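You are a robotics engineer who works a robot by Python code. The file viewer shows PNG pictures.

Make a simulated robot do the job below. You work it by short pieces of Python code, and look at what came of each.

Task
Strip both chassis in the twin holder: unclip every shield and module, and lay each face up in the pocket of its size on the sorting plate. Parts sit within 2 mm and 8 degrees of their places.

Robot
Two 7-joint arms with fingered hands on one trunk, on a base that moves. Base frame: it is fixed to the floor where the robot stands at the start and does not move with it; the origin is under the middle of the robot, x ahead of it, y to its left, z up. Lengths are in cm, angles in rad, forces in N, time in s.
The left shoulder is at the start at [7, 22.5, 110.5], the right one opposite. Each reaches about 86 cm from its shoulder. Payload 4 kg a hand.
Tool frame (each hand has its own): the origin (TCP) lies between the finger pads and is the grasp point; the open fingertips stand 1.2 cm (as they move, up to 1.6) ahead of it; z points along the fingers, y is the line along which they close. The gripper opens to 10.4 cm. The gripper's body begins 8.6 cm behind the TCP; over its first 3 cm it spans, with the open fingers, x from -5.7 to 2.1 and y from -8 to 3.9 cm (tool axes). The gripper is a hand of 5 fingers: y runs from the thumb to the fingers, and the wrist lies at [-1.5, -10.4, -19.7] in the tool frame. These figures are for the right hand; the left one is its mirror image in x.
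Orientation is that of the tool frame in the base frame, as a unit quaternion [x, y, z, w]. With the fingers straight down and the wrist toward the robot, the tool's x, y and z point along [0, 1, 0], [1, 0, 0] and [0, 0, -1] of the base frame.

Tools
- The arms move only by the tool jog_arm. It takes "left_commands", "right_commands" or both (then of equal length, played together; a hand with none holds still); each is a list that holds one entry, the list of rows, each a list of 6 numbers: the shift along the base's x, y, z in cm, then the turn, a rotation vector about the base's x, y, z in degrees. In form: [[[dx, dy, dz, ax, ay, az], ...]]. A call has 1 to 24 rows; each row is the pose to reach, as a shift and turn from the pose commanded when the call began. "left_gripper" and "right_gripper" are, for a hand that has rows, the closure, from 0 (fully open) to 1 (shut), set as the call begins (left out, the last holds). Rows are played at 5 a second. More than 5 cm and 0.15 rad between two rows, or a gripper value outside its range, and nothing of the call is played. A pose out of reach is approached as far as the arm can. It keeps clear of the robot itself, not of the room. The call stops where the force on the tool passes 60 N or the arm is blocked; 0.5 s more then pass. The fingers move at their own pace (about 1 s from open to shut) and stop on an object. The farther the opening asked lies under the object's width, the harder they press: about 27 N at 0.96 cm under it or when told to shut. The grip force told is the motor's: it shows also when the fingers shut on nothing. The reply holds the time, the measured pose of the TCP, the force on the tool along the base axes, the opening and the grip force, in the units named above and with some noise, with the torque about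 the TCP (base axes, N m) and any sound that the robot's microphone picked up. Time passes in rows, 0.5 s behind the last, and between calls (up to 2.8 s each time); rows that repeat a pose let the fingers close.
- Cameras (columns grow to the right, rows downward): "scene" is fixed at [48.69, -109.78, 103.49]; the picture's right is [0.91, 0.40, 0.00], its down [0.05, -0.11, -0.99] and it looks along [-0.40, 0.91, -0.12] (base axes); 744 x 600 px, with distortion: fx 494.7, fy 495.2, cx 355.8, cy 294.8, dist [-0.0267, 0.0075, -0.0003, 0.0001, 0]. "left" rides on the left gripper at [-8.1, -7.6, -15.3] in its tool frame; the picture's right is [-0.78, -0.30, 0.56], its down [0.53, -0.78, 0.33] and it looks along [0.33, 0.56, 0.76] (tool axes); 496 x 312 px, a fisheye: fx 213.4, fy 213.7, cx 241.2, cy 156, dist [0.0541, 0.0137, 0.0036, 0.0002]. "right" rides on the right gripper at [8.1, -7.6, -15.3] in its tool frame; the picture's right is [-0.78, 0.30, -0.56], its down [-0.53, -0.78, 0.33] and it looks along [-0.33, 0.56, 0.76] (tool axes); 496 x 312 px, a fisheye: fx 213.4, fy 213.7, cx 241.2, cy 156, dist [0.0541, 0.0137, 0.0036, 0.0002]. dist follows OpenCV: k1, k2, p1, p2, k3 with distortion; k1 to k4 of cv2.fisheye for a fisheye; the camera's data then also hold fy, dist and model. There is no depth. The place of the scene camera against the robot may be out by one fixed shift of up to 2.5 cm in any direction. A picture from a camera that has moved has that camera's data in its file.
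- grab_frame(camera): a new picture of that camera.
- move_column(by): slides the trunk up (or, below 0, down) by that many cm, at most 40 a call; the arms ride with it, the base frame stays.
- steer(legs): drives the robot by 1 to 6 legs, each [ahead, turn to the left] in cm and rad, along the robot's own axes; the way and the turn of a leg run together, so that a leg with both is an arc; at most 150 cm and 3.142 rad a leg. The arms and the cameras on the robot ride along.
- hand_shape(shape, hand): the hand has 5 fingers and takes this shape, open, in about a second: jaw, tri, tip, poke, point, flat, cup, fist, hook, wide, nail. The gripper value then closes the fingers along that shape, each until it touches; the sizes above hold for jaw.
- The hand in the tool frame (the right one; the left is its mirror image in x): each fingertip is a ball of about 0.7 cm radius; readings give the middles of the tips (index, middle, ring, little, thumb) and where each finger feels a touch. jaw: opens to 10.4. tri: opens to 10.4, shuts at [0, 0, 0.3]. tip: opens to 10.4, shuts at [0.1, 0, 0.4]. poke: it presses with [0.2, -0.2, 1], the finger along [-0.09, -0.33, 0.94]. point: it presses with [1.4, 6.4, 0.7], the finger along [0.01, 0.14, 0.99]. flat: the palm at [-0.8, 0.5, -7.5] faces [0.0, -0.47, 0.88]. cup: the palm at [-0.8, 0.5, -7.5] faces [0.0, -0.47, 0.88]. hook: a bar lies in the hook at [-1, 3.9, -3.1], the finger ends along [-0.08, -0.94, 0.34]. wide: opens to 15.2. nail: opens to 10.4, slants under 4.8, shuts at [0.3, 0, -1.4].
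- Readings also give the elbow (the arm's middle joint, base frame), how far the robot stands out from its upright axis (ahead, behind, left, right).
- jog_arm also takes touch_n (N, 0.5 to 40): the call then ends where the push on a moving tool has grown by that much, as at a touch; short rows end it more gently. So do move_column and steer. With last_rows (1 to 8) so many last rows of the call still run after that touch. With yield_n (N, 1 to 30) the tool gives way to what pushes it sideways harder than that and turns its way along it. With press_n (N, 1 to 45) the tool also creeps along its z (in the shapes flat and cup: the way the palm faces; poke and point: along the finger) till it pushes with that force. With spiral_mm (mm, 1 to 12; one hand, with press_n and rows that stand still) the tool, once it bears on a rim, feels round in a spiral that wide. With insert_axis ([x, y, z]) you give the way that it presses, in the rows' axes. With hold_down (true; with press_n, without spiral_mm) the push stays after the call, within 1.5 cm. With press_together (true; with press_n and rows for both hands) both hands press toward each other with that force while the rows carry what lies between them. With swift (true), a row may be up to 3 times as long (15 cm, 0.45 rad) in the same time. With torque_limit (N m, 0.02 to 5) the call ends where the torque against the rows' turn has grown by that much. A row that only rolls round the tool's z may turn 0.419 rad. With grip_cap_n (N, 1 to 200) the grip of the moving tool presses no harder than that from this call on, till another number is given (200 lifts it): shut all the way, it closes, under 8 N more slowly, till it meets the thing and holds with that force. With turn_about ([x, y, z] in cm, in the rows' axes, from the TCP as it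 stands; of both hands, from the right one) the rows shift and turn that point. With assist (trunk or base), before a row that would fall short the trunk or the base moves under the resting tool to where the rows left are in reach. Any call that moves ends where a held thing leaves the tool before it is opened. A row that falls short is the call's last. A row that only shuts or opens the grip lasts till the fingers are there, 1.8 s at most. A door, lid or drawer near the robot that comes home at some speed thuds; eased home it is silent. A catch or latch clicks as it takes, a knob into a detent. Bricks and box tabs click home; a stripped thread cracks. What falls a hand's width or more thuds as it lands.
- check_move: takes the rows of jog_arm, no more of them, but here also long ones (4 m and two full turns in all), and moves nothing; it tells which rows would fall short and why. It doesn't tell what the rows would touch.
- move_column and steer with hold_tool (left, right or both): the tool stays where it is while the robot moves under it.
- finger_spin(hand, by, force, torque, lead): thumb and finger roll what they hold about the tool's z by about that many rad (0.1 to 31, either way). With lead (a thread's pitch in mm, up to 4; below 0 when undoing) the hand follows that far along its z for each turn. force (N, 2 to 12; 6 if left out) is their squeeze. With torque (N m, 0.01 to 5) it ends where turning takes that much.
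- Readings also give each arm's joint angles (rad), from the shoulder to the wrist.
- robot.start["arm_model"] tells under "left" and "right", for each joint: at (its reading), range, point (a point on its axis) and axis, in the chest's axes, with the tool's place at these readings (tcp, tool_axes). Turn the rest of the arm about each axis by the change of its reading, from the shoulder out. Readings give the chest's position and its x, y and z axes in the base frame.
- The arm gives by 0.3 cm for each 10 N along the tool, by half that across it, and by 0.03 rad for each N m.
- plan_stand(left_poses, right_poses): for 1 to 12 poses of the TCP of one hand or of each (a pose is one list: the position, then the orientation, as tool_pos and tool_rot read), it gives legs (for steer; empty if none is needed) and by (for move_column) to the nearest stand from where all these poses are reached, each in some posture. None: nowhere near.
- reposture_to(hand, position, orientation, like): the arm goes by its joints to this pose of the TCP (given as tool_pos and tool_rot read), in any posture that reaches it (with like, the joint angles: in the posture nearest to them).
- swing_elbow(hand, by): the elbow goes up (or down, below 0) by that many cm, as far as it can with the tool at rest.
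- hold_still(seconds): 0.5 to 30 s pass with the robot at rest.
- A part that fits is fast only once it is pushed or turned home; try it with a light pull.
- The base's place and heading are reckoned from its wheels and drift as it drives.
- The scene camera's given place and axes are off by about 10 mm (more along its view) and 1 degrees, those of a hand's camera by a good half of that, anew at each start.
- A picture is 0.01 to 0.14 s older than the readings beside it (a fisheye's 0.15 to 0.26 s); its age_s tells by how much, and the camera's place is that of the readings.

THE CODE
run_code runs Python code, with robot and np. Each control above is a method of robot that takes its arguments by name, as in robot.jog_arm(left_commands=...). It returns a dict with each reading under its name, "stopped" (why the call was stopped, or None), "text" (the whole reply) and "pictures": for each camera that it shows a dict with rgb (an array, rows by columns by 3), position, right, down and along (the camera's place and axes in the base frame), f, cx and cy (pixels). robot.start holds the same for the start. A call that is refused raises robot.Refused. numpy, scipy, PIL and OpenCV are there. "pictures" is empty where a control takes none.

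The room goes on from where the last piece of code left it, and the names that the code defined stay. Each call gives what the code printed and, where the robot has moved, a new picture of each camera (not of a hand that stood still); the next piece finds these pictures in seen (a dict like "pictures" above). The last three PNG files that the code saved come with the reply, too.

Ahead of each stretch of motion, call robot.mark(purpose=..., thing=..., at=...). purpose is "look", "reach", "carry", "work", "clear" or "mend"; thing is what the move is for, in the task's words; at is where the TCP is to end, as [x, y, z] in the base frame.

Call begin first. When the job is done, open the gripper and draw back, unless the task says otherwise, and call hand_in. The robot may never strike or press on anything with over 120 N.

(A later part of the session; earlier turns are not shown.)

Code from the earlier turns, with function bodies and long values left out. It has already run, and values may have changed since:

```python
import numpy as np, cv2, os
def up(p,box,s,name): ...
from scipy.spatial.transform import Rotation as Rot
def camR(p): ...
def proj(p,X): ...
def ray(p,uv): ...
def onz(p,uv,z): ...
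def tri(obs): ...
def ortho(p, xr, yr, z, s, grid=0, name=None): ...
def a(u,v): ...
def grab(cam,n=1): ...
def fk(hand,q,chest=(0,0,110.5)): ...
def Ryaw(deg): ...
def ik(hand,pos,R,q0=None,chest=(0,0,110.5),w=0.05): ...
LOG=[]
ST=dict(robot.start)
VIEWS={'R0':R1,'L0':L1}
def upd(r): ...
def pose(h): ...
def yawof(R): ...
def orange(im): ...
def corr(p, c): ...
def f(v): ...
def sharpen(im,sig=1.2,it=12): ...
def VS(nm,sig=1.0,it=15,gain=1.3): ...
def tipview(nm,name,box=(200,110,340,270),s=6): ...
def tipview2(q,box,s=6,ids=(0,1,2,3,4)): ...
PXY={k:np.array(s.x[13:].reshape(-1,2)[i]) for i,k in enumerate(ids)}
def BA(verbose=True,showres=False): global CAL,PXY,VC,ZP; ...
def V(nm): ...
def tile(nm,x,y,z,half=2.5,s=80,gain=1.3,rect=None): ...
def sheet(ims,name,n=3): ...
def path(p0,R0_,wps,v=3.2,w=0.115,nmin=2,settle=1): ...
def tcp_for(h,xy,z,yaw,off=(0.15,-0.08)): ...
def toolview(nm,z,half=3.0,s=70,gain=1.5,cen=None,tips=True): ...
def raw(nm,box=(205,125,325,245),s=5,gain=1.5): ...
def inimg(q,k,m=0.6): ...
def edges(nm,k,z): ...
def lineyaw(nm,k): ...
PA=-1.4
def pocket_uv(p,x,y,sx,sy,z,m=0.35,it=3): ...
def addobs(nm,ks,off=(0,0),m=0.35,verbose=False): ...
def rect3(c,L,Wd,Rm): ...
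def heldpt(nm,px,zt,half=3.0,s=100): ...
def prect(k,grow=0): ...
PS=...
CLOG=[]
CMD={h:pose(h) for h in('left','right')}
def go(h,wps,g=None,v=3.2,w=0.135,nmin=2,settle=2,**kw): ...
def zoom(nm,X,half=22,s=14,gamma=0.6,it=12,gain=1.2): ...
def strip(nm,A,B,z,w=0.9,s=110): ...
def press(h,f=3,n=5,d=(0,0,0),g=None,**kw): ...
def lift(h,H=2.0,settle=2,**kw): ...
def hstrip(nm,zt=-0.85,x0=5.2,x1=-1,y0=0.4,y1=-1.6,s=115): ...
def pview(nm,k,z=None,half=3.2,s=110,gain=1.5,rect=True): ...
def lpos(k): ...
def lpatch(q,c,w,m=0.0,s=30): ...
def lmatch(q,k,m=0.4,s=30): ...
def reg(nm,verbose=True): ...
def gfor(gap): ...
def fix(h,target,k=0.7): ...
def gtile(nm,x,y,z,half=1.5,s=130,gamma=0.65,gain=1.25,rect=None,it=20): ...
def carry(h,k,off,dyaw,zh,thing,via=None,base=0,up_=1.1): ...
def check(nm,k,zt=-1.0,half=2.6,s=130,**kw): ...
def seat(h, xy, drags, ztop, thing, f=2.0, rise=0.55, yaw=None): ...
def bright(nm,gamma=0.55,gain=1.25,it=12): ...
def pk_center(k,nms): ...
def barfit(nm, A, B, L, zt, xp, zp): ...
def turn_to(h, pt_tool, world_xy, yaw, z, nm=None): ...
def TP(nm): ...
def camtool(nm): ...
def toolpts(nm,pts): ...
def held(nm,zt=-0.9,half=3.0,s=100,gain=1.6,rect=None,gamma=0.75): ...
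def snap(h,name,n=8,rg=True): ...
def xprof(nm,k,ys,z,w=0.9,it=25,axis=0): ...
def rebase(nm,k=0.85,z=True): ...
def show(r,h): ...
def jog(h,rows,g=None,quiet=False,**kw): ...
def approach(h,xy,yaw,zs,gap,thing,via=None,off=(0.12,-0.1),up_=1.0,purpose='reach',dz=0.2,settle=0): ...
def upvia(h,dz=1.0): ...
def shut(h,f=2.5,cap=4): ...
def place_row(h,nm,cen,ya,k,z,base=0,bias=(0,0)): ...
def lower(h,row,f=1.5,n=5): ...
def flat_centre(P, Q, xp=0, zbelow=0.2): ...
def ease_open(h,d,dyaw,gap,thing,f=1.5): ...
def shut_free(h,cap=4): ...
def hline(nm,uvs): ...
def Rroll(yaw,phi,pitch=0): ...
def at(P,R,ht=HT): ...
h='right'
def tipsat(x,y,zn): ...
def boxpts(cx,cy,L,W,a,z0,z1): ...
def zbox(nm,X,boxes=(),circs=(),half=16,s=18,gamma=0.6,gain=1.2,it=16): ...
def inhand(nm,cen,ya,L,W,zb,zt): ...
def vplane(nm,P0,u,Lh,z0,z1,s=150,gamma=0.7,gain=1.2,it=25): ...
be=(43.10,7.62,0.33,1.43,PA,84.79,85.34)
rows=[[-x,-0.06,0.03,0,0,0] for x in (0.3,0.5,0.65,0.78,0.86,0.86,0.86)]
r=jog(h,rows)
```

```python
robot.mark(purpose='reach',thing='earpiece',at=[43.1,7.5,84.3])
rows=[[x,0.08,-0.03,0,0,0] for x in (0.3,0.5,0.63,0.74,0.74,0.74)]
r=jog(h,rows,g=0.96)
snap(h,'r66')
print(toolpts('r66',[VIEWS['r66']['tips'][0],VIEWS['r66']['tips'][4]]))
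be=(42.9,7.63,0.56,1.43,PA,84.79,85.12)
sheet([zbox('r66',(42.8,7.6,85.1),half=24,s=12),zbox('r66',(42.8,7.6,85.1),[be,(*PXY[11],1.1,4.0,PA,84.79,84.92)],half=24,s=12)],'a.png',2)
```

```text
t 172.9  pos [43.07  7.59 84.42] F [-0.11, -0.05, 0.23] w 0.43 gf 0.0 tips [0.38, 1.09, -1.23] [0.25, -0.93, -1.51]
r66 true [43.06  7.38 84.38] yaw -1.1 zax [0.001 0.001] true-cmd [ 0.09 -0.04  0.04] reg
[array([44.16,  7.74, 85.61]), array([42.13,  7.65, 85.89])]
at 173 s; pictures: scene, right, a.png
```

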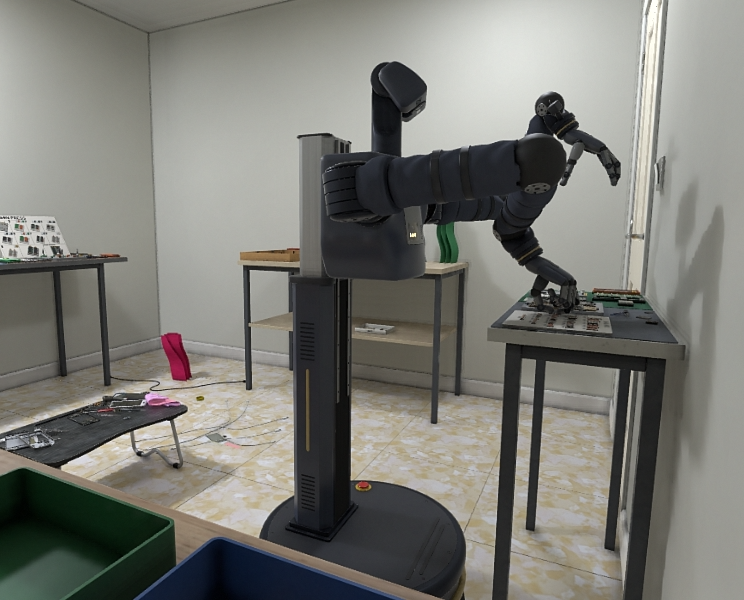

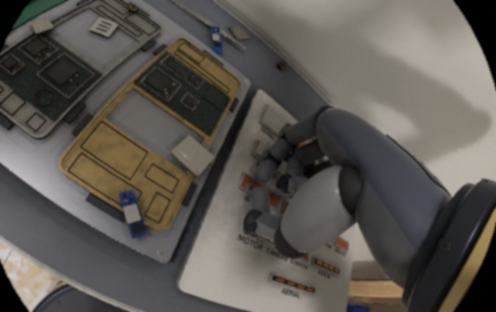

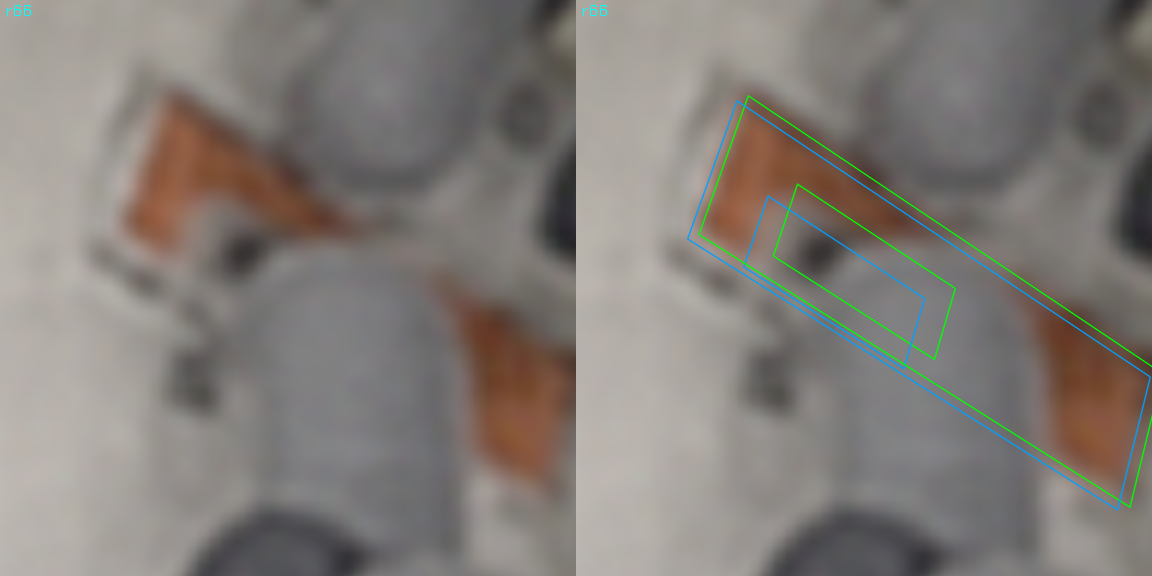

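```python
print(type(LOG[-1]), len(LOG))
for i,e in enumerate(CLOG):
    L=e[4]
    if not isinstance(L,dict): break
    t=L.get('right_touch')
    if t and (t[0] or t[4]):
        tp=np.array(L['right_fingertips']); 
        f=lambda k:(np.round(t[k],2).tolist(),np.round(np.array(t[k])-tp[k],2).tolist()) if t[k] else None
        print(i,'t%.0f'%L['time_s'],'z%.2f'%L['right_tool_pos'][2],'w',L['right_gripper_width'],'gf%.1f'%L['right_gripper_force'],'P' if 'press_n' in e[3] else '-', 'I',f(0),'T',f(4))
```

```text
<class 'dict'> 110
1 t31 z84.26 w 2.93 gf0.0 P I None T ([-0.01, -2.24, -0.69], [-0.19, 0.02, 0.8])
4 t36 z84.21 w 1.64 gf0.0 - I None T ([0.25, -1.59, -0.66], [-0.06, 0.0, 0.9])
6 t38 z84.40 w 1.29 gf0.1 - I ([0.49, 2.22, -1.0], [0.11, 1.05, 0.48]) T None
7 t40 z84.40 w 1.24 gf0.2 P I ([0.53, 2.31, -0.98], [0.24, 1.03, 0.4]) T None
8 t41 z84.48 w 0.0 gf5.2 P I ([0.53, 2.17, -1.13], [0.02, 1.87, 0.27]) T None
11 t45 z84.23 w 1.25 gf0.1 P I None T ([0.49, -1.4, -0.85], [0.22, 0.02, 0.68])
12 t47 z84.19 w 0.0 gf5.3 P I ([0.12, 0.03, -0.75], [-0.29, -0.44, 0.59]) T ([0.01, -0.51, -0.89], [-0.21, 0.39, 0.74])
13 t48 z85.93 w 0.0 gf5.1 - I ([-0.02, -0.01, -0.86], [-0.41, -0.44, 0.4]) T ([0.02, -0.39, -0.91], [-0.15, 0.47, 0.62])
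14 t51 z85.09 w 0.0 gf5.5 - I ([-0.03, -0.08, -0.91], [-0.49, -0.4, 0.48]) T ([-0.06, -0.47, -0.9], [-0.34, 0.41, 0.62])
19 t58 z84.08 w 1.96 gf0.1 P I ([0.69, 1.35, -0.64], [0.41, -0.39, 0.71]) T ([0.39, -1.14, -0.88], [0.08, 0.57, 0.81])
20 t59 z84.09 w 1.16 gf4.1 P I ([0.04, 0.71, -0.94], [-0.22, -0.57, 0.43]) T ([-0.01, -0.85, -0.88], [-0.32, 0.59, 0.74])
21 t60 z85.84 w 0.93 gf4.0 - I ([-0.11, 0.55, -0.81], [-0.49, -0.63, 0.49]) T ([0.0, -0.89, -0.66], [-0.33, 0.5, 0.86])
22 t63 z84.49 w 0.93 gf3.0 - I ([-0.12, 0.48, -0.78], [-0.5, -0.7, 0.52]) T ([-0.12, -0.87, -0.63], [-0.45, 0.52, 0.89])
23 t64 z84.31 w 0.92 gf3.9 P I ([0.16, 0.59, -0.68], [-0.22, -0.59, 0.62]) T ([0.0, -0.94, -0.86], [-0.33, 0.45, 0.66])
24 t65 z84.23 w 1.8 gf0.0 - I None T ([0.34, -3.84, -1.2], [0.01, -1.96, 0.32])
29 t74 z84.24 w 1.25 gf0.1 P I ([0.46, 1.52, -0.68], [0.12, 0.26, 0.72]) T ([0.13, -1.42, -0.68], [-0.07, -0.03, 0.83])
30 t75 z84.00 w 0.26 gf4.3 P I ([0.18, 0.41, -0.83], [-0.24, -0.19, 0.56]) T ([0.06, -0.53, -0.99], [-0.08, 0.46, 0.64])
31 t76 z86.11 w 0.0 gf4.6 - I ([-0.08, 0.1, -0.7], [-0.48, -0.49, 0.64]) T ([-0.09, -0.4, -0.71], [-0.34, 0.61, 0.73])
32 t80 z85.49 w 0.0 gf4.1 - I ([-0.09, -0.12, -0.89], [-0.48, -0.56, 0.44]) T ([-0.1, -0.43, -0.66], [-0.37, 0.62, 0.88])
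33 t81 z84.95 w 0.0 gf3.8 - I ([0.03, 0.0, -0.87], [-0.36, -0.44, 0.46]) T ([-0.11, -0.48, -0.71], [-0.38, 0.57, 0.83])
34 t82 z84.53 w 0.0 gf3.7 - I ([0.13, 0.17, -0.74], [-0.31, -0.34, 0.5]) T ([0.06, -0.37, -0.81], [-0.23, 0.55, 0.75])
35 t84 z84.27 w 0.0 gf4.1 - I ([0.06, 0.1, -0.8], [-0.36, -0.43, 0.49]) T ([0.16, -0.56, -0.74], [-0.12, 0.43, 0.63])
36 t84 z84.23 w 0.0 gf4.0 - I ([0.09, 0.04, -0.86], [-0.32, -0.41, 0.56]) T ([0.09, -0.44, -0.75], [-0.19, 0.55, 0.62])
43 t95 z84.03 w 2.44 gf0.1 P I ([0.6, 1.52, -0.65], [0.29, -0.4, 0.75]) T ([0.07, -1.97, -0.7], [-0.12, 0.04, 0.74])
44 t96 z84.06 w 1.61 gf4.0 P I ([0.46, 1.1, -0.89], [0.11, -0.34, 0.51]) T ([0.17, -1.0, -1.2], [-0.08, 0.57, 0.47])
45 t99 z84.62 w 1.53 gf4.1 - I ([0.09, 0.9, -0.91], [-0.35, -0.58, 0.49]) T ([-0.14, -0.97, -0.86], [-0.43, 0.56, 0.62])
46 t100 z84.38 w 1.52 gf4.0 - I ([-0.02, 0.96, -0.94], [-0.46, -0.41, 0.47]) T ([-0.11, -1.0, -0.86], [-0.4, 0.53, 0.62])
47 t101 z84.36 w 1.53 gf4.2 P I ([0.03, 0.91, -0.88], [-0.41, -0.46, 0.53]) T ([0.01, -1.05, -0.87], [-0.28, 0.48, 0.61])
48 t102 z84.20 w 1.54 gf4.0 P I ([0.2, 1.03, -0.77], [-0.24, -0.34, 0.64]) T ([0.05, -0.92, -0.8], [-0.24, 0.61, 0.68])
51 t108 z83.50 w 1.88 gf0.0 P I ([0.64, 1.42, -0.67], [0.41, -0.18, 0.71]) T ([0.24, -1.6, -0.71], [0.06, 0.07, 0.82])
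52 t109 z83.49 w 0.92 gf4.1 P I ([0.27, 0.74, -0.88], [-0.01, -0.4, 0.48]) T ([0.17, -0.7, -1.08], [-0.07, 0.69, 0.46])
53 t112 z84.75 w 0.74 gf3.9 - I ([0.01, 0.33, -0.8], [-0.39, -0.66, 0.6]) T ([-0.06, -0.76, -0.75], [-0.34, 0.58, 0.76])
54 t113 z84.30 w 0.75 gf3.8 - I ([-0.04, 0.51, -0.79], [-0.44, -0.48, 0.61]) T ([0.01, -0.82, -0.77], [-0.27, 0.52, 0.74])
55 t114 z84.18 w 0.79 gf3.7 P I ([0.08, 0.37, -0.78], [-0.32, -0.62, 0.62]) T ([0.1, -0.81, -0.84], [-0.18, 0.53, 0.67])
56 t115 z84.17 w 0.79 gf4.1 P I ([0.05, 0.48, -0.84], [-0.35, -0.51, 0.56]) T ([0.11, -0.91, -0.93], [-0.17, 0.43, 0.58])
60 t122 z84.21 w 0.36 gf3.9 - I ([0.02, 0.24, -0.82], [-0.37, -0.47, 0.58]) T ([-0.06, -0.6, -0.83], [-0.28, 0.6, 0.63])
61 t125 z84.58 w 0.33 gf4.5 - I ([-0.11, 0.13, -0.8], [-0.5, -0.58, 0.6]) T ([-0.08, -0.74, -0.8], [-0.3, 0.46, 0.66])
62 t126 z84.26 w 0.33 gf4.2 - I ([-0.09, 0.18, -0.78], [-0.48, -0.53, 0.62]) T ([-0.06, -0.74, -0.82], [-0.28, 0.46, 0.64])
63 t127 z84.25 w 0.32 gf4.0 P I ([0.22, 0.2, -0.8], [-0.17, -0.51, 0.6]) T ([-0.01, -0.73, -0.92], [-0.23, 0.47, 0.54])
64 t128 z84.13 w 1.17 gf0.1 - I ([0.6, 1.37, -0.69], [0.28, 0.27, 0.68]) T None
66 t131 z83.95 w 1.63 gf0.1 P I ([0.6, 1.38, -0.71], [0.3, -0.14, 0.73]) T None
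67 t132 z84.03 w 0.65 gf4.0 P I ([0.21, 0.31, -0.98], [-0.21, -0.51, 0.33]) T ([0.19, -0.73, -1.04], [-0.1, 0.44, 0.57])
68 t134 z84.62 w 0.47 gf4.0 - I ([0.13, 0.32, -0.73], [-0.28, -0.52, 0.58]) T ([0.11, -0.67, -0.78], [-0.22, 0.49, 0.76])
69 t135 z84.25 w 0.47 gf4.0 - I ([0.19, 0.32, -0.8], [-0.22, -0.52, 0.51]) T ([0.12, -0.67, -0.83], [-0.21, 0.49, 0.71])
70 t136 z84.36 w 0.49 gf3.8 P I ([0.1, 0.25, -0.75], [-0.25, -0.55, 0.7]) T ([0.15, -0.75, -0.83], [-0.05, 0.39, 0.66])
71 t137 z84.24 w 0.48 gf3.9 P I ([0.24, 0.28, -0.8], [-0.11, -0.52, 0.65]) T ([0.08, -0.73, -0.81], [-0.12, 0.41, 0.68])
72 t138 z84.08 w 1.44 gf0.1 - I None T ([0.13, -1.8, -0.72], [-0.09, -0.24, 0.88])
74 t141 z84.22 w 1.58 gf0.1 - I None T ([-0.31, -1.62, -0.95], [-0.62, -0.04, 0.49])
75 t143 z84.25 w 0.49 gf3.1 - I ([0.01, 0.33, -0.77], [-0.46, -0.48, 0.47]) T ([-0.1, -0.69, -0.92], [-0.32, 0.53, 0.57])
76 t146 z85.40 w 0.47 gf2.8 - I ([0.05, 0.26, -0.83], [-0.42, -0.55, 0.41]) T ([-0.12, -0.65, -0.77], [-0.34, 0.57, 0.72])
77 t147 z85.13 w 0.33 gf2.9 - I ([0.01, 0.33, -0.81], [-0.46, -0.48, 0.43]) T ([-0.16, -0.72, -0.75], [-0.51, 0.47, 0.79])
78 t148 z85.03 w 0.33 gf2.6 P I ([-0.04, 0.31, -0.73], [-0.51, -0.5, 0.51]) T ([-0.04, -0.61, -0.67], [-0.39, 0.58, 0.87])
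79 t150 z85.03 w 0.31 gf3.0 P I ([0.24, 0.42, -0.85], [-0.23, -0.39, 0.39]) T ([-0.1, -0.75, -0.7], [-0.45, 0.44, 0.84])
84 t160 z84.17 w 0.58 gf4.4 - I ([-0.02, 0.37, -0.91], [-0.45, -0.51, 0.39]) T ([0.05, -0.59, -0.87], [-0.28, 0.7, 0.66])
85 t161 z84.39 w 0.55 gf3.8 - I ([-0.06, 0.38, -0.82], [-0.49, -0.5, 0.48]) T ([-0.09, -0.57, -0.8], [-0.31, 0.67, 0.7])
86 t162 z84.33 w 0.59 gf4.5 - I ([0.03, 0.4, -0.83], [-0.35, -0.53, 0.51]) T ([-0.02, -0.65, -0.77], [-0.24, 0.59, 0.73])
87 t163 z84.33 w 0.57 gf4.3 P I ([-0.07, 0.4, -0.78], [-0.45, -0.53, 0.56]) T ([-0.07, -0.59, -0.81], [-0.29, 0.65, 0.69])
88 t164 z84.29 w 0.57 gf3.8 P I ([0.0, 0.48, -0.83], [-0.48, -0.44, 0.43]) T ([0.07, -0.59, -0.93], [-0.15, 0.65, 0.57])
at 173 s; pictures: none, as the robot has not moved
```

```python
robot.mark(purpose='reach',thing='earpiece',at=[42.85,7.45,84.24])
jog(h,[[-0.22,0.06,0,0,0,0]],quiet=True)
r=press(h,2.0,5)
snap(h,'r67')
sheet([zbox('r67',(42.8,7.6,85.1),half=24,s=12),zbox('r67',(42.8,7.6,85.1),[be,(*PXY[11],1.1,4.0,PA,84.79,84.92)],half=24,s=12)],'a.png',2)
```

```text
t 174.8  pos [43.01  7.68 84.31] F [0.33, -0.15, 0.9] w 0.45 gf 0.1 tips [0.43, 1.0, -1.43] [0.25, -0.93, -1.51]
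   touch [(0, [0.58, 0.97, -0.76])] world [[43.99, 8.24, 85.07]]
r67 true [43.    7.63 84.26] yaw -1.0 zax [0.004 0.002] true-cmd [0.25 0.15 0.01] reg
at 175 s; pictures: scene, a.png
```

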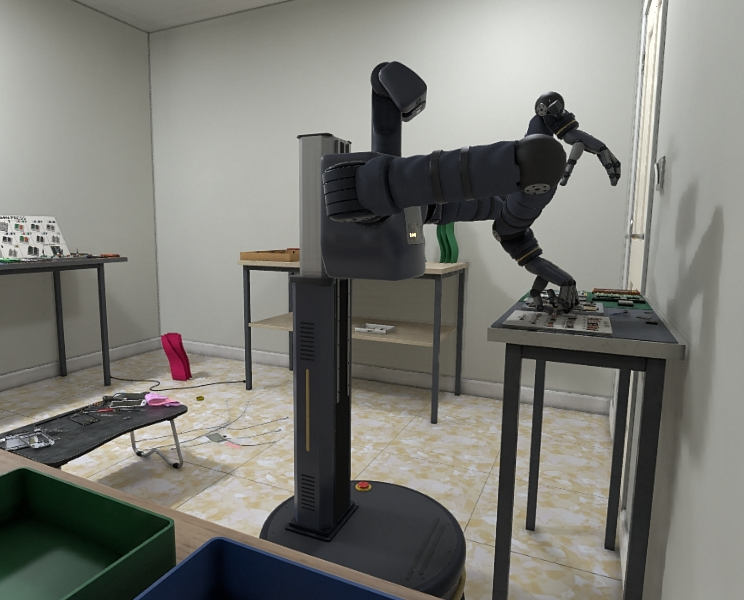

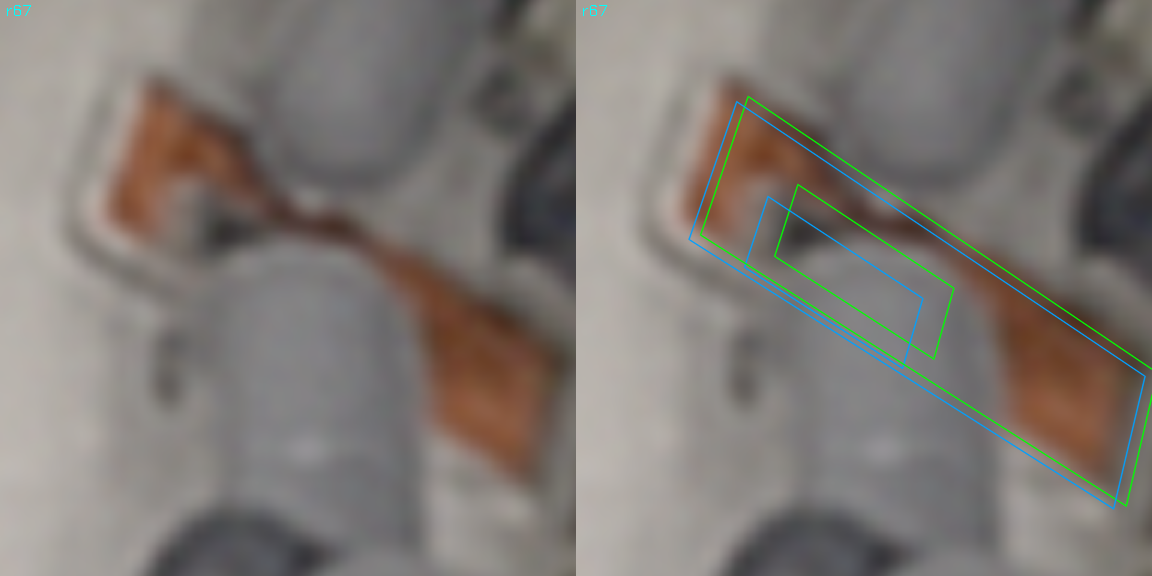

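```python
ok=shut(h,f=2.0); print(ok)
snap(h,'r68')
sheet([zbox('r68',(42.8,7.6,85.1),half=24,s=12),zbox('r68',(42.8,7.6,85.1),[be,(*PXY[11],1.1,4.0,PA,84.79,84.92)],half=24,s=12)],'a.png',2)
```

```text
t 175.9  pos [42.81  7.62 84.28] F [0.64, -0.32, 2.93] w 0.09 gf 4.2 tips [0.38, 0.62, -1.46] [0.26, -0.72, -1.6]
False
r68 true [42.93  7.52 84.26] yaw -0.9 zax [0.001 0.   ] true-cmd [0.18 0.04 0.04] reg
at 176 s; pictures: scene, right, a.png
```

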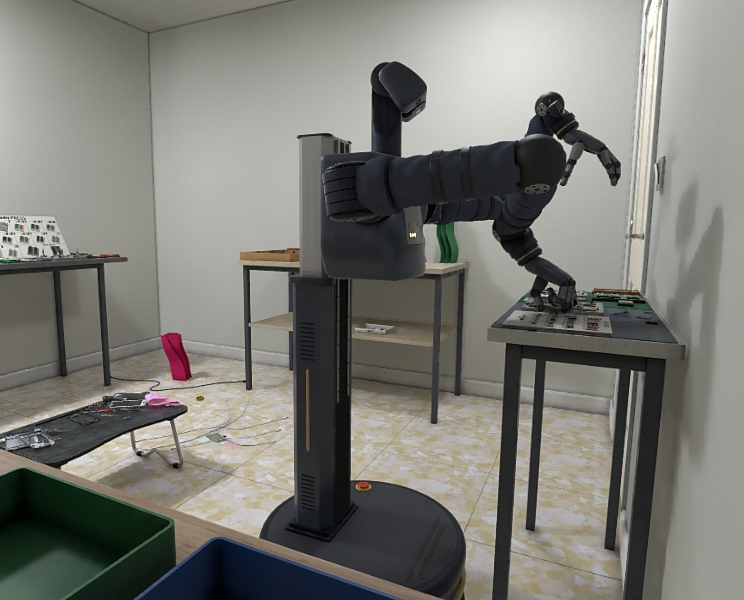

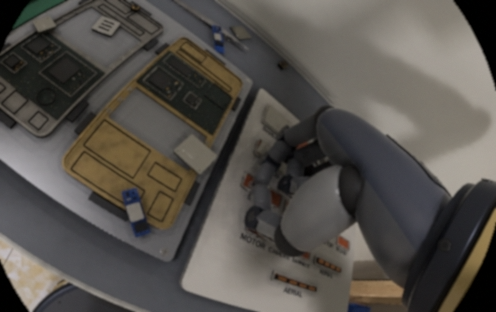

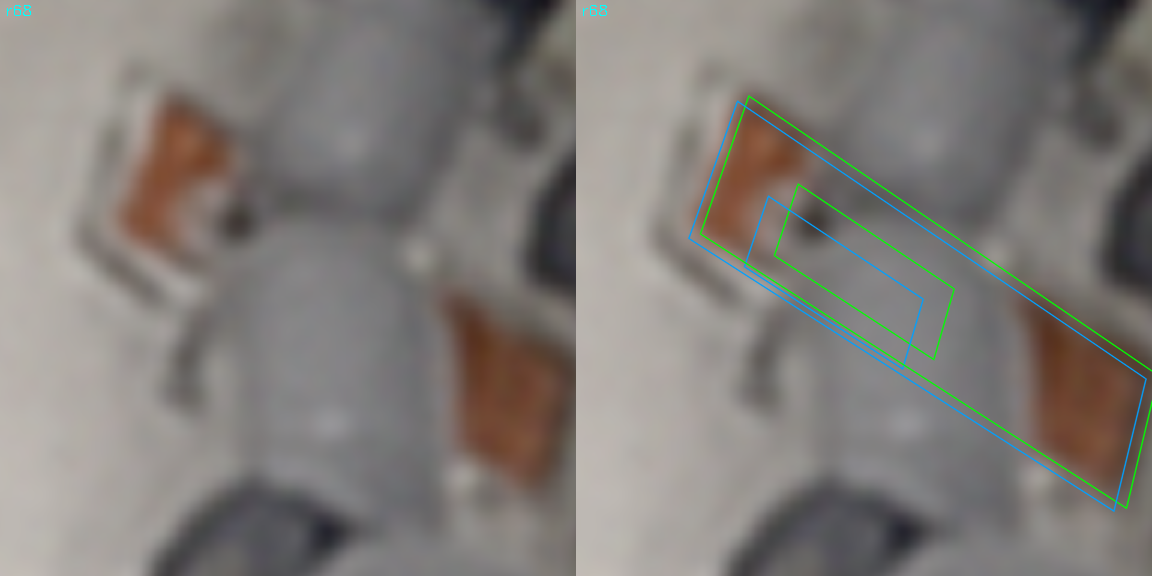

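```python
print(ST['text'][-900:])
pp,R=TP('r68'); print(R.T@(np.array([42.9,7.66,84.79])-pp))
rebase('r68',z=False)
r,tp=carry(h,18,(0.13,-0.03),0,84.62,'earpiece',via=[upvia(h,1.0)],base=0,up_=0.7)
snap(h,'r69')
b=inhand('r69',(0.13,-0.03),0,0.56,1.43,-0.53,0.33); print(np.round(b,2))
pk=(*PXY[18],*PS[18],PA,84.79,84.92)
sheet([zbox('r69',(*PXY[18],85.1),half=24,s=12),zbox('r69',(*PXY[18],85.1),[b,pk],half=24,s=12)],'a.png',2)
```

```text
_joint angles: [1.543, 0.96, -0.62, 1.868, 1.3, -2.016, 0.668]
left_elbow: [26.61, 48.93, 111.65]
right_tool_pos: [42.81, 7.62, 84.28]
right_tool_rot: [0.713, 0.701, 0.001, 0.0]
right_wrist_force: [-0.4, -0.1, 1.9]
right_mean force: [0.64, -0.32, 2.93]
right_ft_torque: [-0.01, 0.03, 0.01]
right_gripper_width: 0.09
right_gripper_force: 4.2
right_shape: nail
right_fingertips: [[0.38, 0.62, -1.46], [-0.84, -0.49, -5.22], [-2.57, -0.7, -6.04], [-3.53, -0.81, -6.47], [0.26, -0.72, -1.6]]
right_joint angles: [1.705, 0.044, -1.885, 1.963, 0.974, -1.499, 2.042]
right_elbow: [39.96, -21.96, 113.84]
right joints allow a turn about the tool's z of: [1.396, -1.222]
trunk travel left (down, up): [-60.0, 34.0]
robot x, y, heading: [-0.08, 0.05, -0.001]
stands out: [55.9, 27.0, 57.0, 30.8]
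chest position: [0.04, 0.13, 110.13]
chest axes: [[1.0, 0.0, 0.0001], [0.0, 1.0, -0.0002], [-0.0001, 0.0002, 1.0]]
[ 0.13677504 -0.03129159 -0.53418278]
t 177.9  pos [39.75  0.55 84.67] F [-0.05, -0.05, -0.35] w 0.01 gf 4.1 tips [0.42, 0.61, -1.37] [0.26, -0.72, -1.6]
r69 true [39.74  0.34 84.66] yaw -1.3 zax [0.003 0.001] true-cmd [ 0.03 -0.12  0.04] reg
[39.71  0.47  0.56  1.43 -1.34 85.19 85.52]
at 178 s; pictures: scene, right, a.png
```

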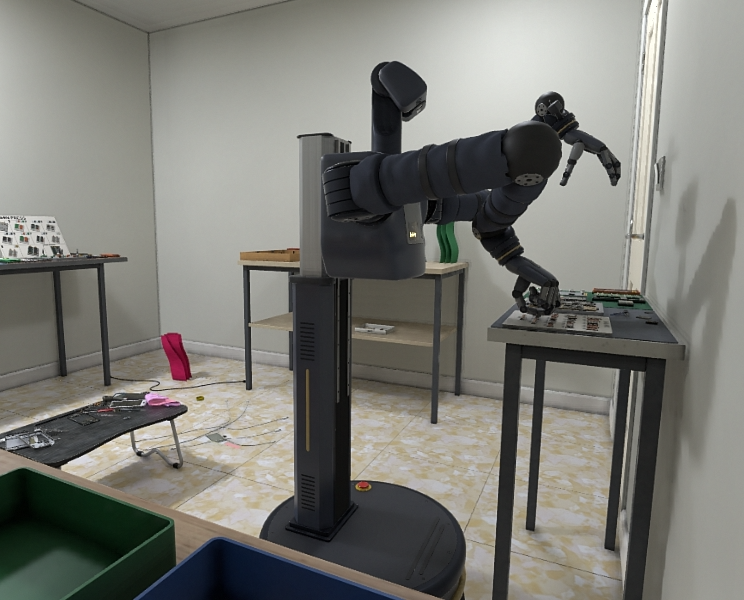

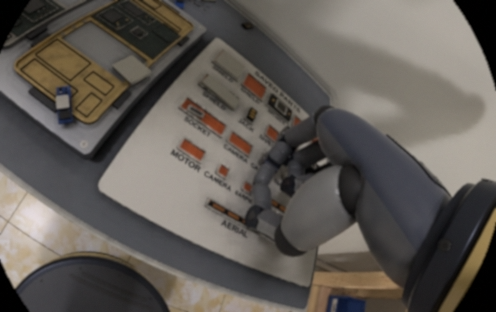

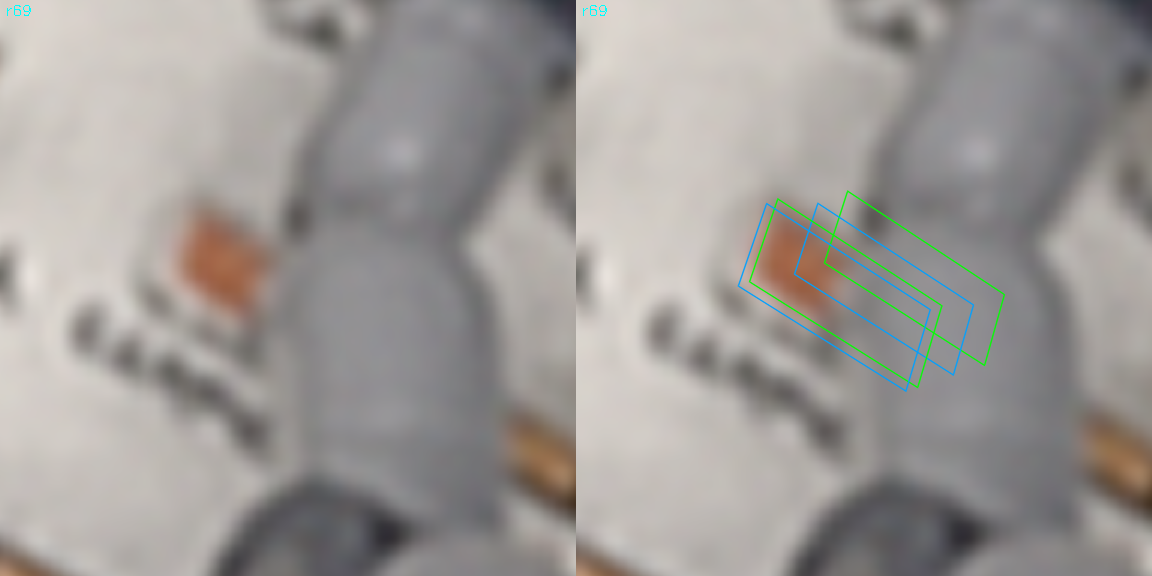

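```python
sheet([gtile('r69',43.0,7.2,85.1,half=2,s=140,gamma=0.8,gain=1.2),held('r69',-0.85,half=2,s=140)],'a.png',2)
sheet([raw('r68'),raw('r69')],'b.png',2)
print(ST['text'][-1200:])
```

```text
wrist_force: [0.1, 0.3, 0.5]
left_mean force: [-0.15, -0.17, -0.05]
left_ft_torque: [-0.03, -0.02, 0.0]
left_gripper_width: 10.36
left_gripper_force: 0.1
left_shape: jaw
left_fingertips: [[-0.6, 5.78, 0.25], [1.11, 5.86, 0.37], [2.82, 6.03, -0.01], [4.31, 5.69, -1.91], [0.02, -5.96, 0.16]]
left_joint angles: [1.541, 0.962, -0.62, 1.871, 1.3, -2.014, 0.668]
left_elbow: [26.61, 48.93, 111.65]
right_tool_pos: [39.75, 0.55, 84.67]
right_tool_rot: [0.716, 0.698, 0.001, 0.001]
right_wrist_force: [-0.6, -0.8, 0.7]
right_mean force: [-0.05, -0.05, -0.35]
right_ft_torque: [-0.01, 0.04, -0.02]
right_gripper_width: 0.01
right_gripper_force: 4.1
right_shape: nail
right_fingertips: [[0.42, 0.61, -1.37], [-0.85, -0.24, -5.56], [-2.48, -0.58, -6.27], [-3.57, -0.7, -6.71], [0.26, -0.72, -1.6]]
right_joint angles: [1.735, 0.227, -1.923, 2.236, 0.927, -1.545, 2.128]
right_elbow: [39.1, -28.42, 115.1]
right joints allow a turn about the tool's z of: [1.047, -1.396]
trunk travel left (down, up): [-60.0, 34.0]
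robot x, y, heading: [-0.08, 0.05, -0.001]
stands out: [55.9, 27.0, 57.0, 35.6]
chest position: [0.01, -0.01, 110.33]
chest axes: [[1.0, 0.0, -0.0002], [0.0, 1.0, -0.0002], [0.0002, 0.0002, 1.0]]
at 178 s; pictures: a.png, b.png
```

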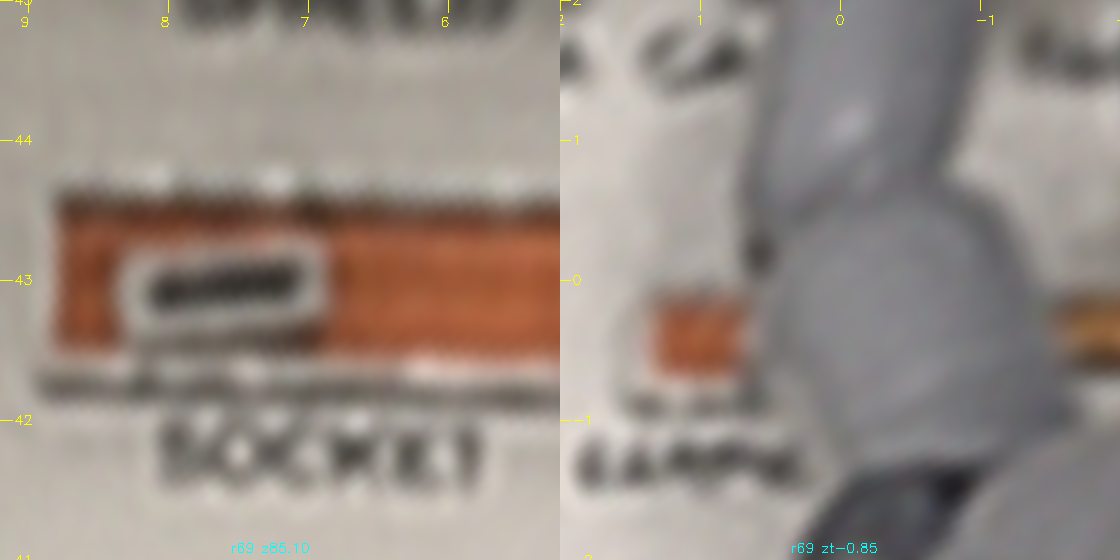

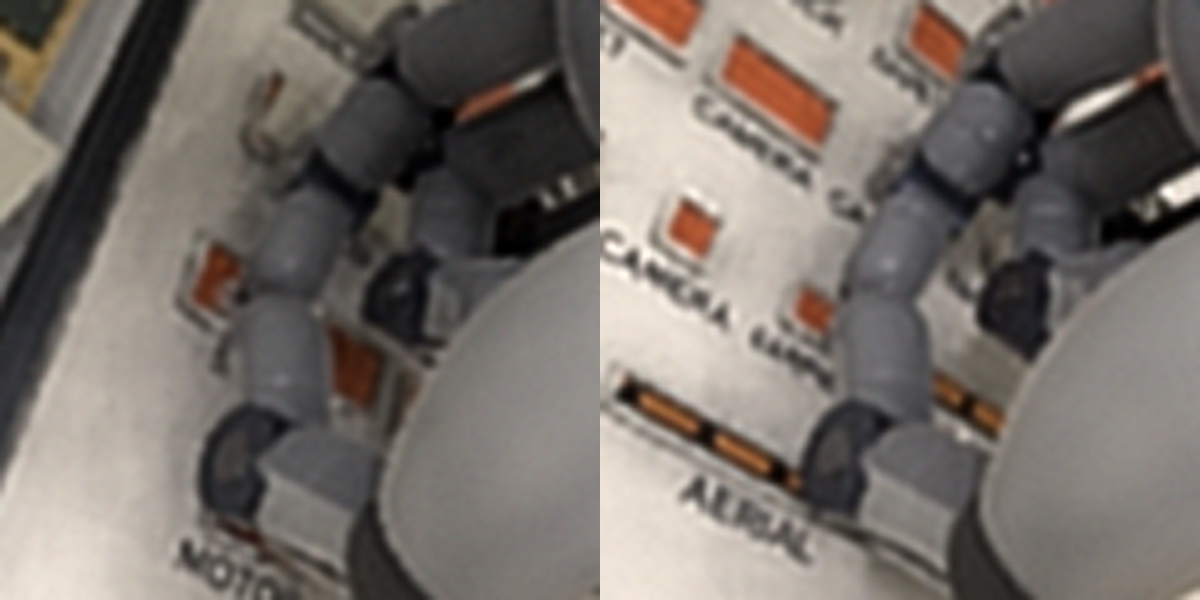

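```python
PHI=-14; NE=np.array([0.1,0,-0.79]); DOWN=[0,0,-1]
def npose(h,xy,z,yaw,phi=PHI,ne=NE,pitch=0):
    sg=1 if h=='right' else -1
    R=Rroll(yaw,phi*sg,pitch); return np.r_[xy,z]-R@(np.array(ne)*[sg,1,1]),R
def napp(h,xy,yaw,zs,g,thing,via=None,up_=0.9,dz=0.2,purpose='reach',settle=0,phi=PHI,ne=NE,pitch=0):
    tp,tR=npose(h,xy,zs+dz,yaw,phi,ne,pitch)
    robot.mark(purpose=purpose,thing=thing,at=[float(x) for x in tp-[0,0,dz]])
    return go(h,(via or [])+[(tp+[0,0,up_],tR),(tp,tR,0.6)],g=g,settle=settle,quiet=True)
def npress(h,f=2,n=5,d=(0,0,0),g=None,**kw): return press(h,f,n,d,g,insert_axis=DOWN,**kw)
def nshut(h,f=2,cap=4):
    r=npress(h,f,3,g=1.0,grip_cap_n=cap); t=r.get(h+'_touch'); return bool(t and t[0] and t[4])
def ne_at(nm,ne=NE):
    pp,R=TP(nm); return (pp+R@(np.array(ne)*[1 if VIEWS[nm]['hand']=='right' else -1,1,1])).round(2)
rebase('r69')
r=napp(h,(42.98,7.6),4,84.92,0.95,'earpiece',via=[upvia(h,0.5)],purpose='mend',dz=0.3,up_=0.5,settle=2)
snap(h,'r70'); print(ne_at('r70')); show(r,h)
be=(42.97,7.6,0.55,1.43,5,84.79,85.09)
sheet([zbox('r70',(42.8,7.6,85.1),half=24,s=12),zbox('r70',(42.8,7.6,85.1),[be,(*PXY[11],1.1,4.0,PA,84.79,84.92)],half=24,s=12)],'a.png',2)
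```

```text
r70 true [43.05  7.79 84.57] yaw 4.1 zax [-0.017  0.235] true-cmd [0.07 0.1  0.14] reg
[43.05  7.7  85.36]
t 179.4  pos [42.98  7.9  84.5 ] F [0.12, -0.33, 0.23] w 0.56 gf 0.0 tips [0.27, 1.02, -1.28] [0.19, -1.16, -1.49]
at 179 s; pictures: scene, right, a.png
```

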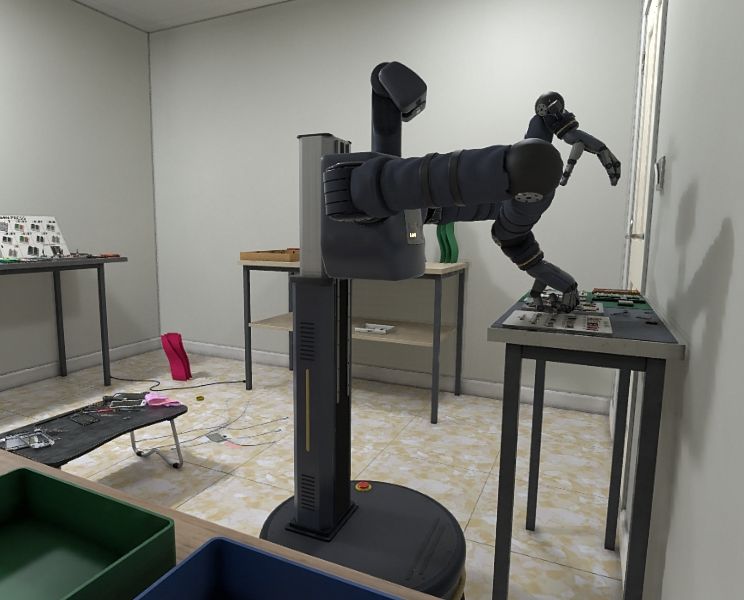

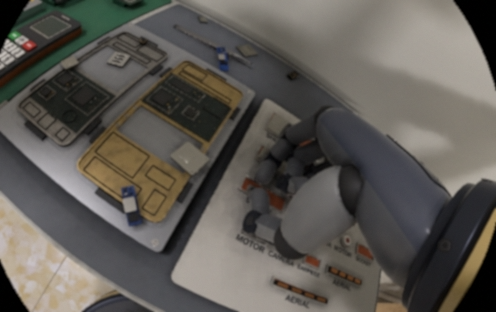

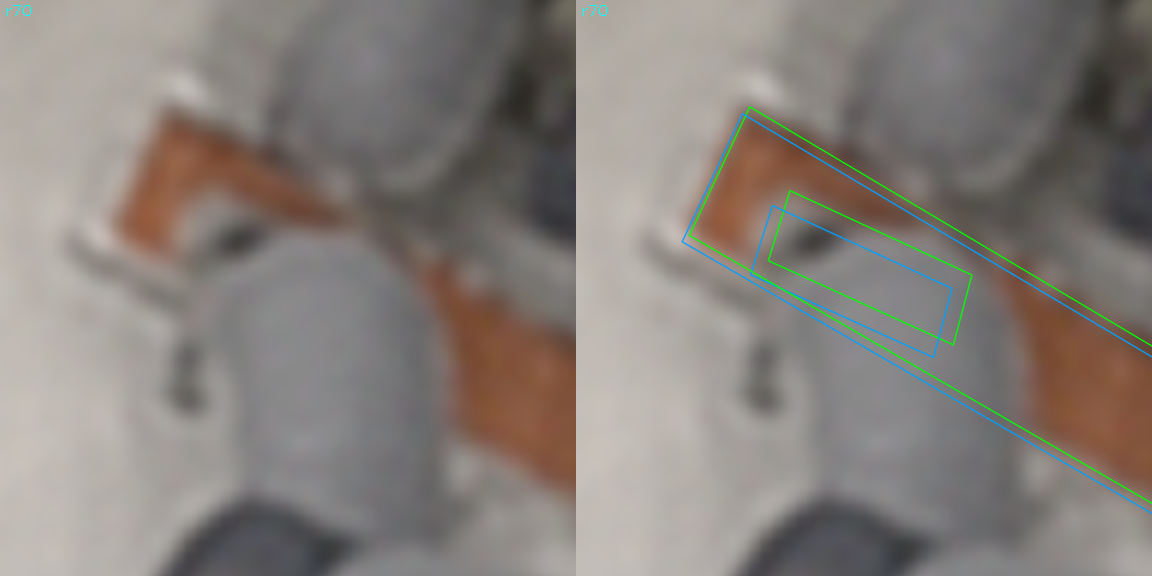

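```python
jog(h,[[0,-0.1,-0.25,0,0,0]],quiet=True)
r=npress(h,2.0,5)
snap(h,'r71'); print(ne_at('r71'))
sheet([zbox('r71',(42.8,7.6,85.1),half=24,s=12),zbox('r71',(42.8,7.6,85.1),[be,(*PXY[11],1.1,4.0,PA,84.79,84.92)],half=24,s=12)],'a.png',2)
```

```text
t 181.2  pos [42.96  7.77 84.16] F [-0.41, 0.04, 1.85] w 0.59 gf 0.0 tips [0.27, 1.02, -1.28] [0.24, -1.04, -1.53]
   touch [(0, [0.08, 0.86, -0.81]), (4, [-0.17, -0.49, -0.86])] world [[43.83, 7.72, 84.97], [42.5, 7.37, 84.96]]
r71 true [42.97  7.63 84.29] yaw 4.2 zax [-0.015  0.235] true-cmd [-0.01  0.03  0.19] reg
[42.97  7.54 85.08]
at 181 s; pictures: scene, a.png
```

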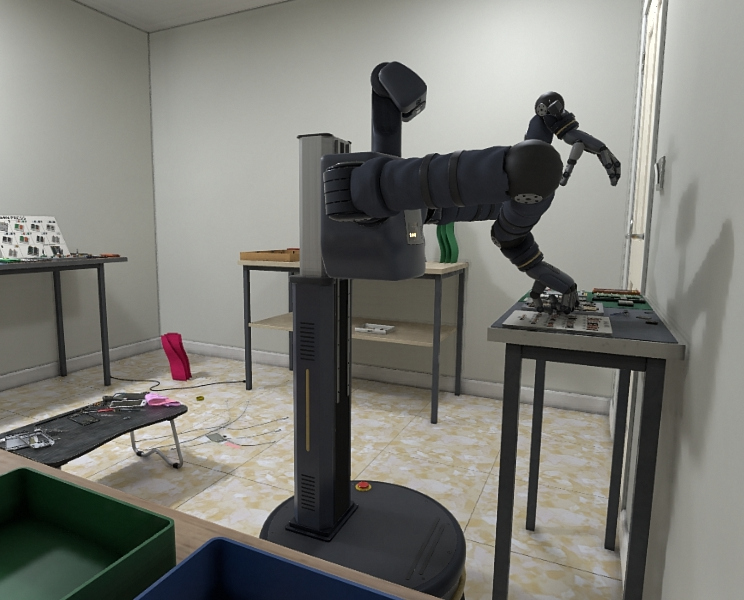

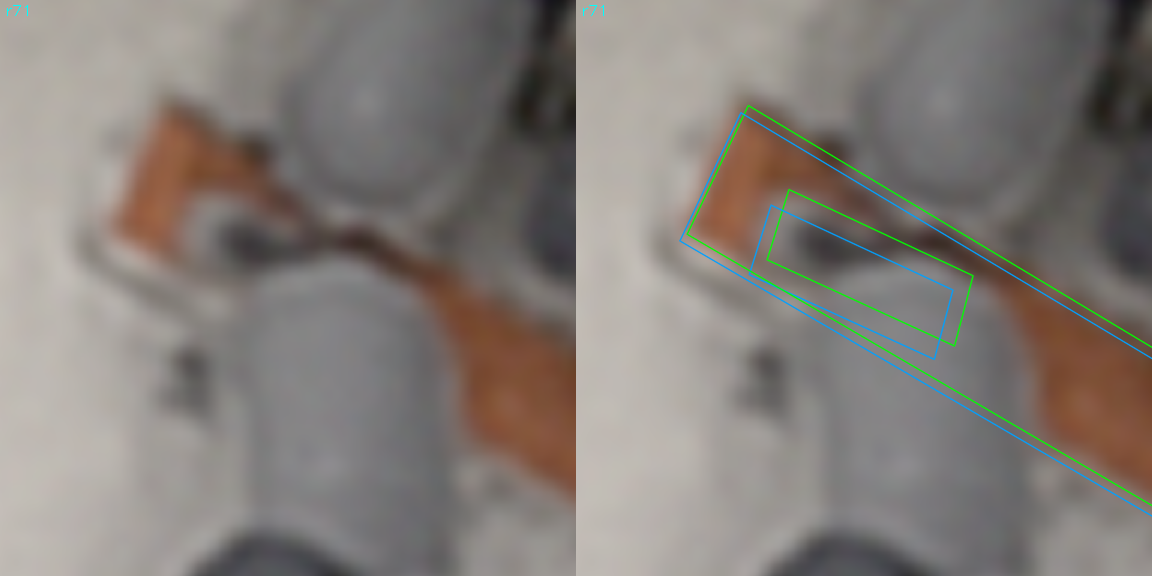

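```python
ok=nshut(h,2.0); print(ok)
snap(h,'r72'); print(ne_at('r72'))
sheet([zbox('r72',(42.8,7.6,85.1),half=24,s=12),zbox('r72',(42.8,7.6,85.1),[be,(*PXY[11],1.1,4.0,PA,84.79,84.92)],half=24,s=12)],'a.png',2)
```

```text
t 182.4  pos [42.98  7.76 84.18] F [0.4, -0.35, 2.21] w 0.16 gf 3.7 tips [0.44, 0.67, -1.33] [0.4, -0.85, -1.47]
   touch [(0, [-0.15, 0.3, -0.73]), (4, [-0.1, -0.43, -0.83])] world [[43.3, 7.47, 84.85], [42.57, 7.44, 84.96]]
True
r72 true [42.99  7.62 84.3 ] yaw 4.2 zax [-0.016  0.234] true-cmd [0.02 0.03 0.18] reg
[43.    7.53 85.09]
at 182 s; pictures: scene, right, a.png
```

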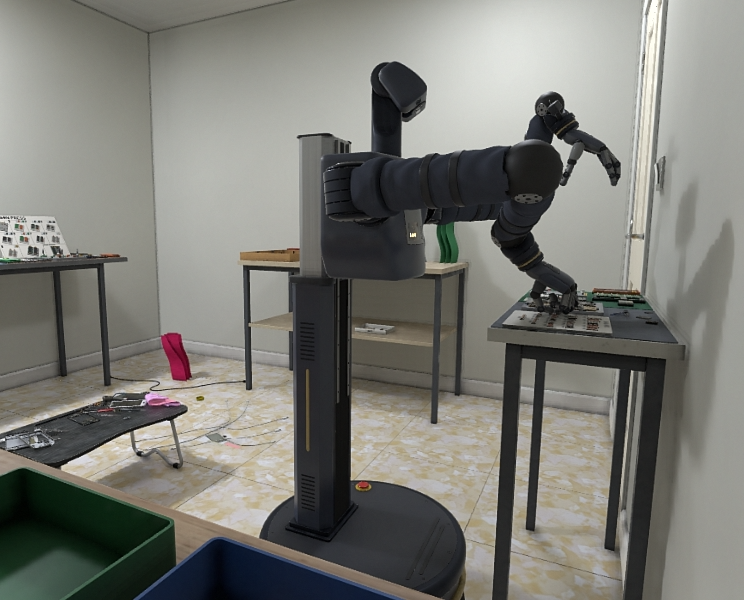

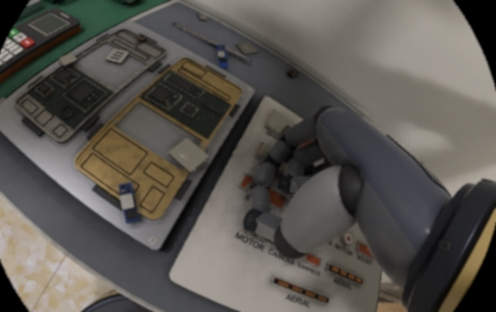

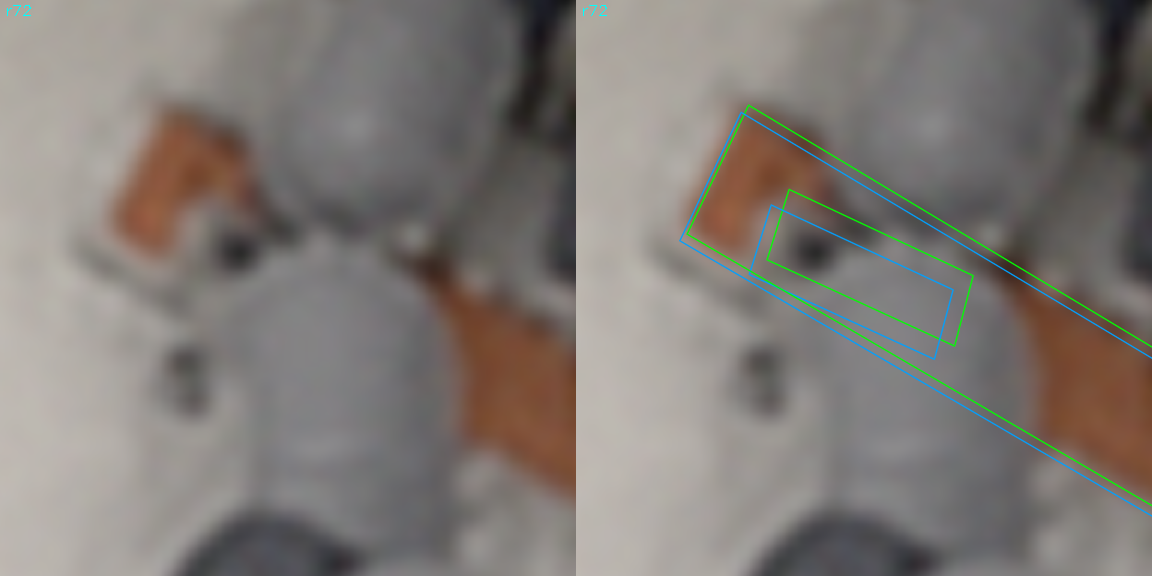

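```python
def relpart(nm,c,yaw):
    pp,R=TP(nm); return R.T@(np.array(c,float)-pp), R.T@Rot.from_euler('z',yaw,degrees=True).as_matrix()
def partpose(nm,rel):
    pp,R=TP(nm); Rp=R@rel[1]; return pp+R@rel[0], np.degrees(np.arctan2(Rp[1,0],Rp[0,0])), Rp
def toolfor(rel,c,yaw):
    R=Rot.from_euler('z',yaw,degrees=True).as_matrix()@rel[1].T; return np.array(c,float)-R@rel[0],R
def ncarry(h,rel,k,yaw,thing,via=None,zb=85.15,up_=0.7,purpose='carry',xy=None):
    xy=PXY[k] if xy is None else xy
    tp,tR=toolfor(rel,np.r_[xy,zb],yaw)
    robot.mark(purpose=purpose,thing=thing,at=[float(x) for x in tp-[0,0,zb-84.79]])
    return go(h,(via or [])+[(tp+[0,0,up_],tR),(tp,tR,0.7)])
def pbox(nm,rel,L,W,H):
    c,ya,_=partpose(nm,rel); return (c[0],c[1],L,W,ya,c[2],c[2]+H)
rel=relpart('r72',(42.91,7.58,84.79),4)
rebase('r72',z=False)
r=ncarry(h,rel,18,PA,'earpiece',via=[(CMD[h][0]+[0,0,1.1],CMD[h][1],0.5)])
snap(h,'r73')
b=pbox('r73',rel,0.55,1.43,0.3); print(np.round(b,2))
sheet([zbox('r73',(*PXY[18],85.1),half=24,s=12),zbox('r73',(*PXY[18],85.1),[b,pk],half=24,s=12)],'a.png',2)
```

```text
t 184.4  pos [39.72  0.72 84.71] F [0.2, 0.19, -0.07] w 0.04 gf 2.8 tips [0.44, 0.67, -1.33] [0.16, -0.94, -1.44]
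   touch [(0, [-0.07, 0.18, -0.73]), (4, [-0.16, -0.36, -0.69])] world [[39.9, 0.48, 85.4], [39.36, 0.41, 85.34]]
r73 true [39.81  0.69 84.74] yaw -1.3 zax [0.002 0.238] true-cmd [0.04 0.07 0.08] reg
[39.72  0.65  0.55  1.43 -1.46 85.23 85.53]
at 184 s; pictures: scene, right, a.png
```

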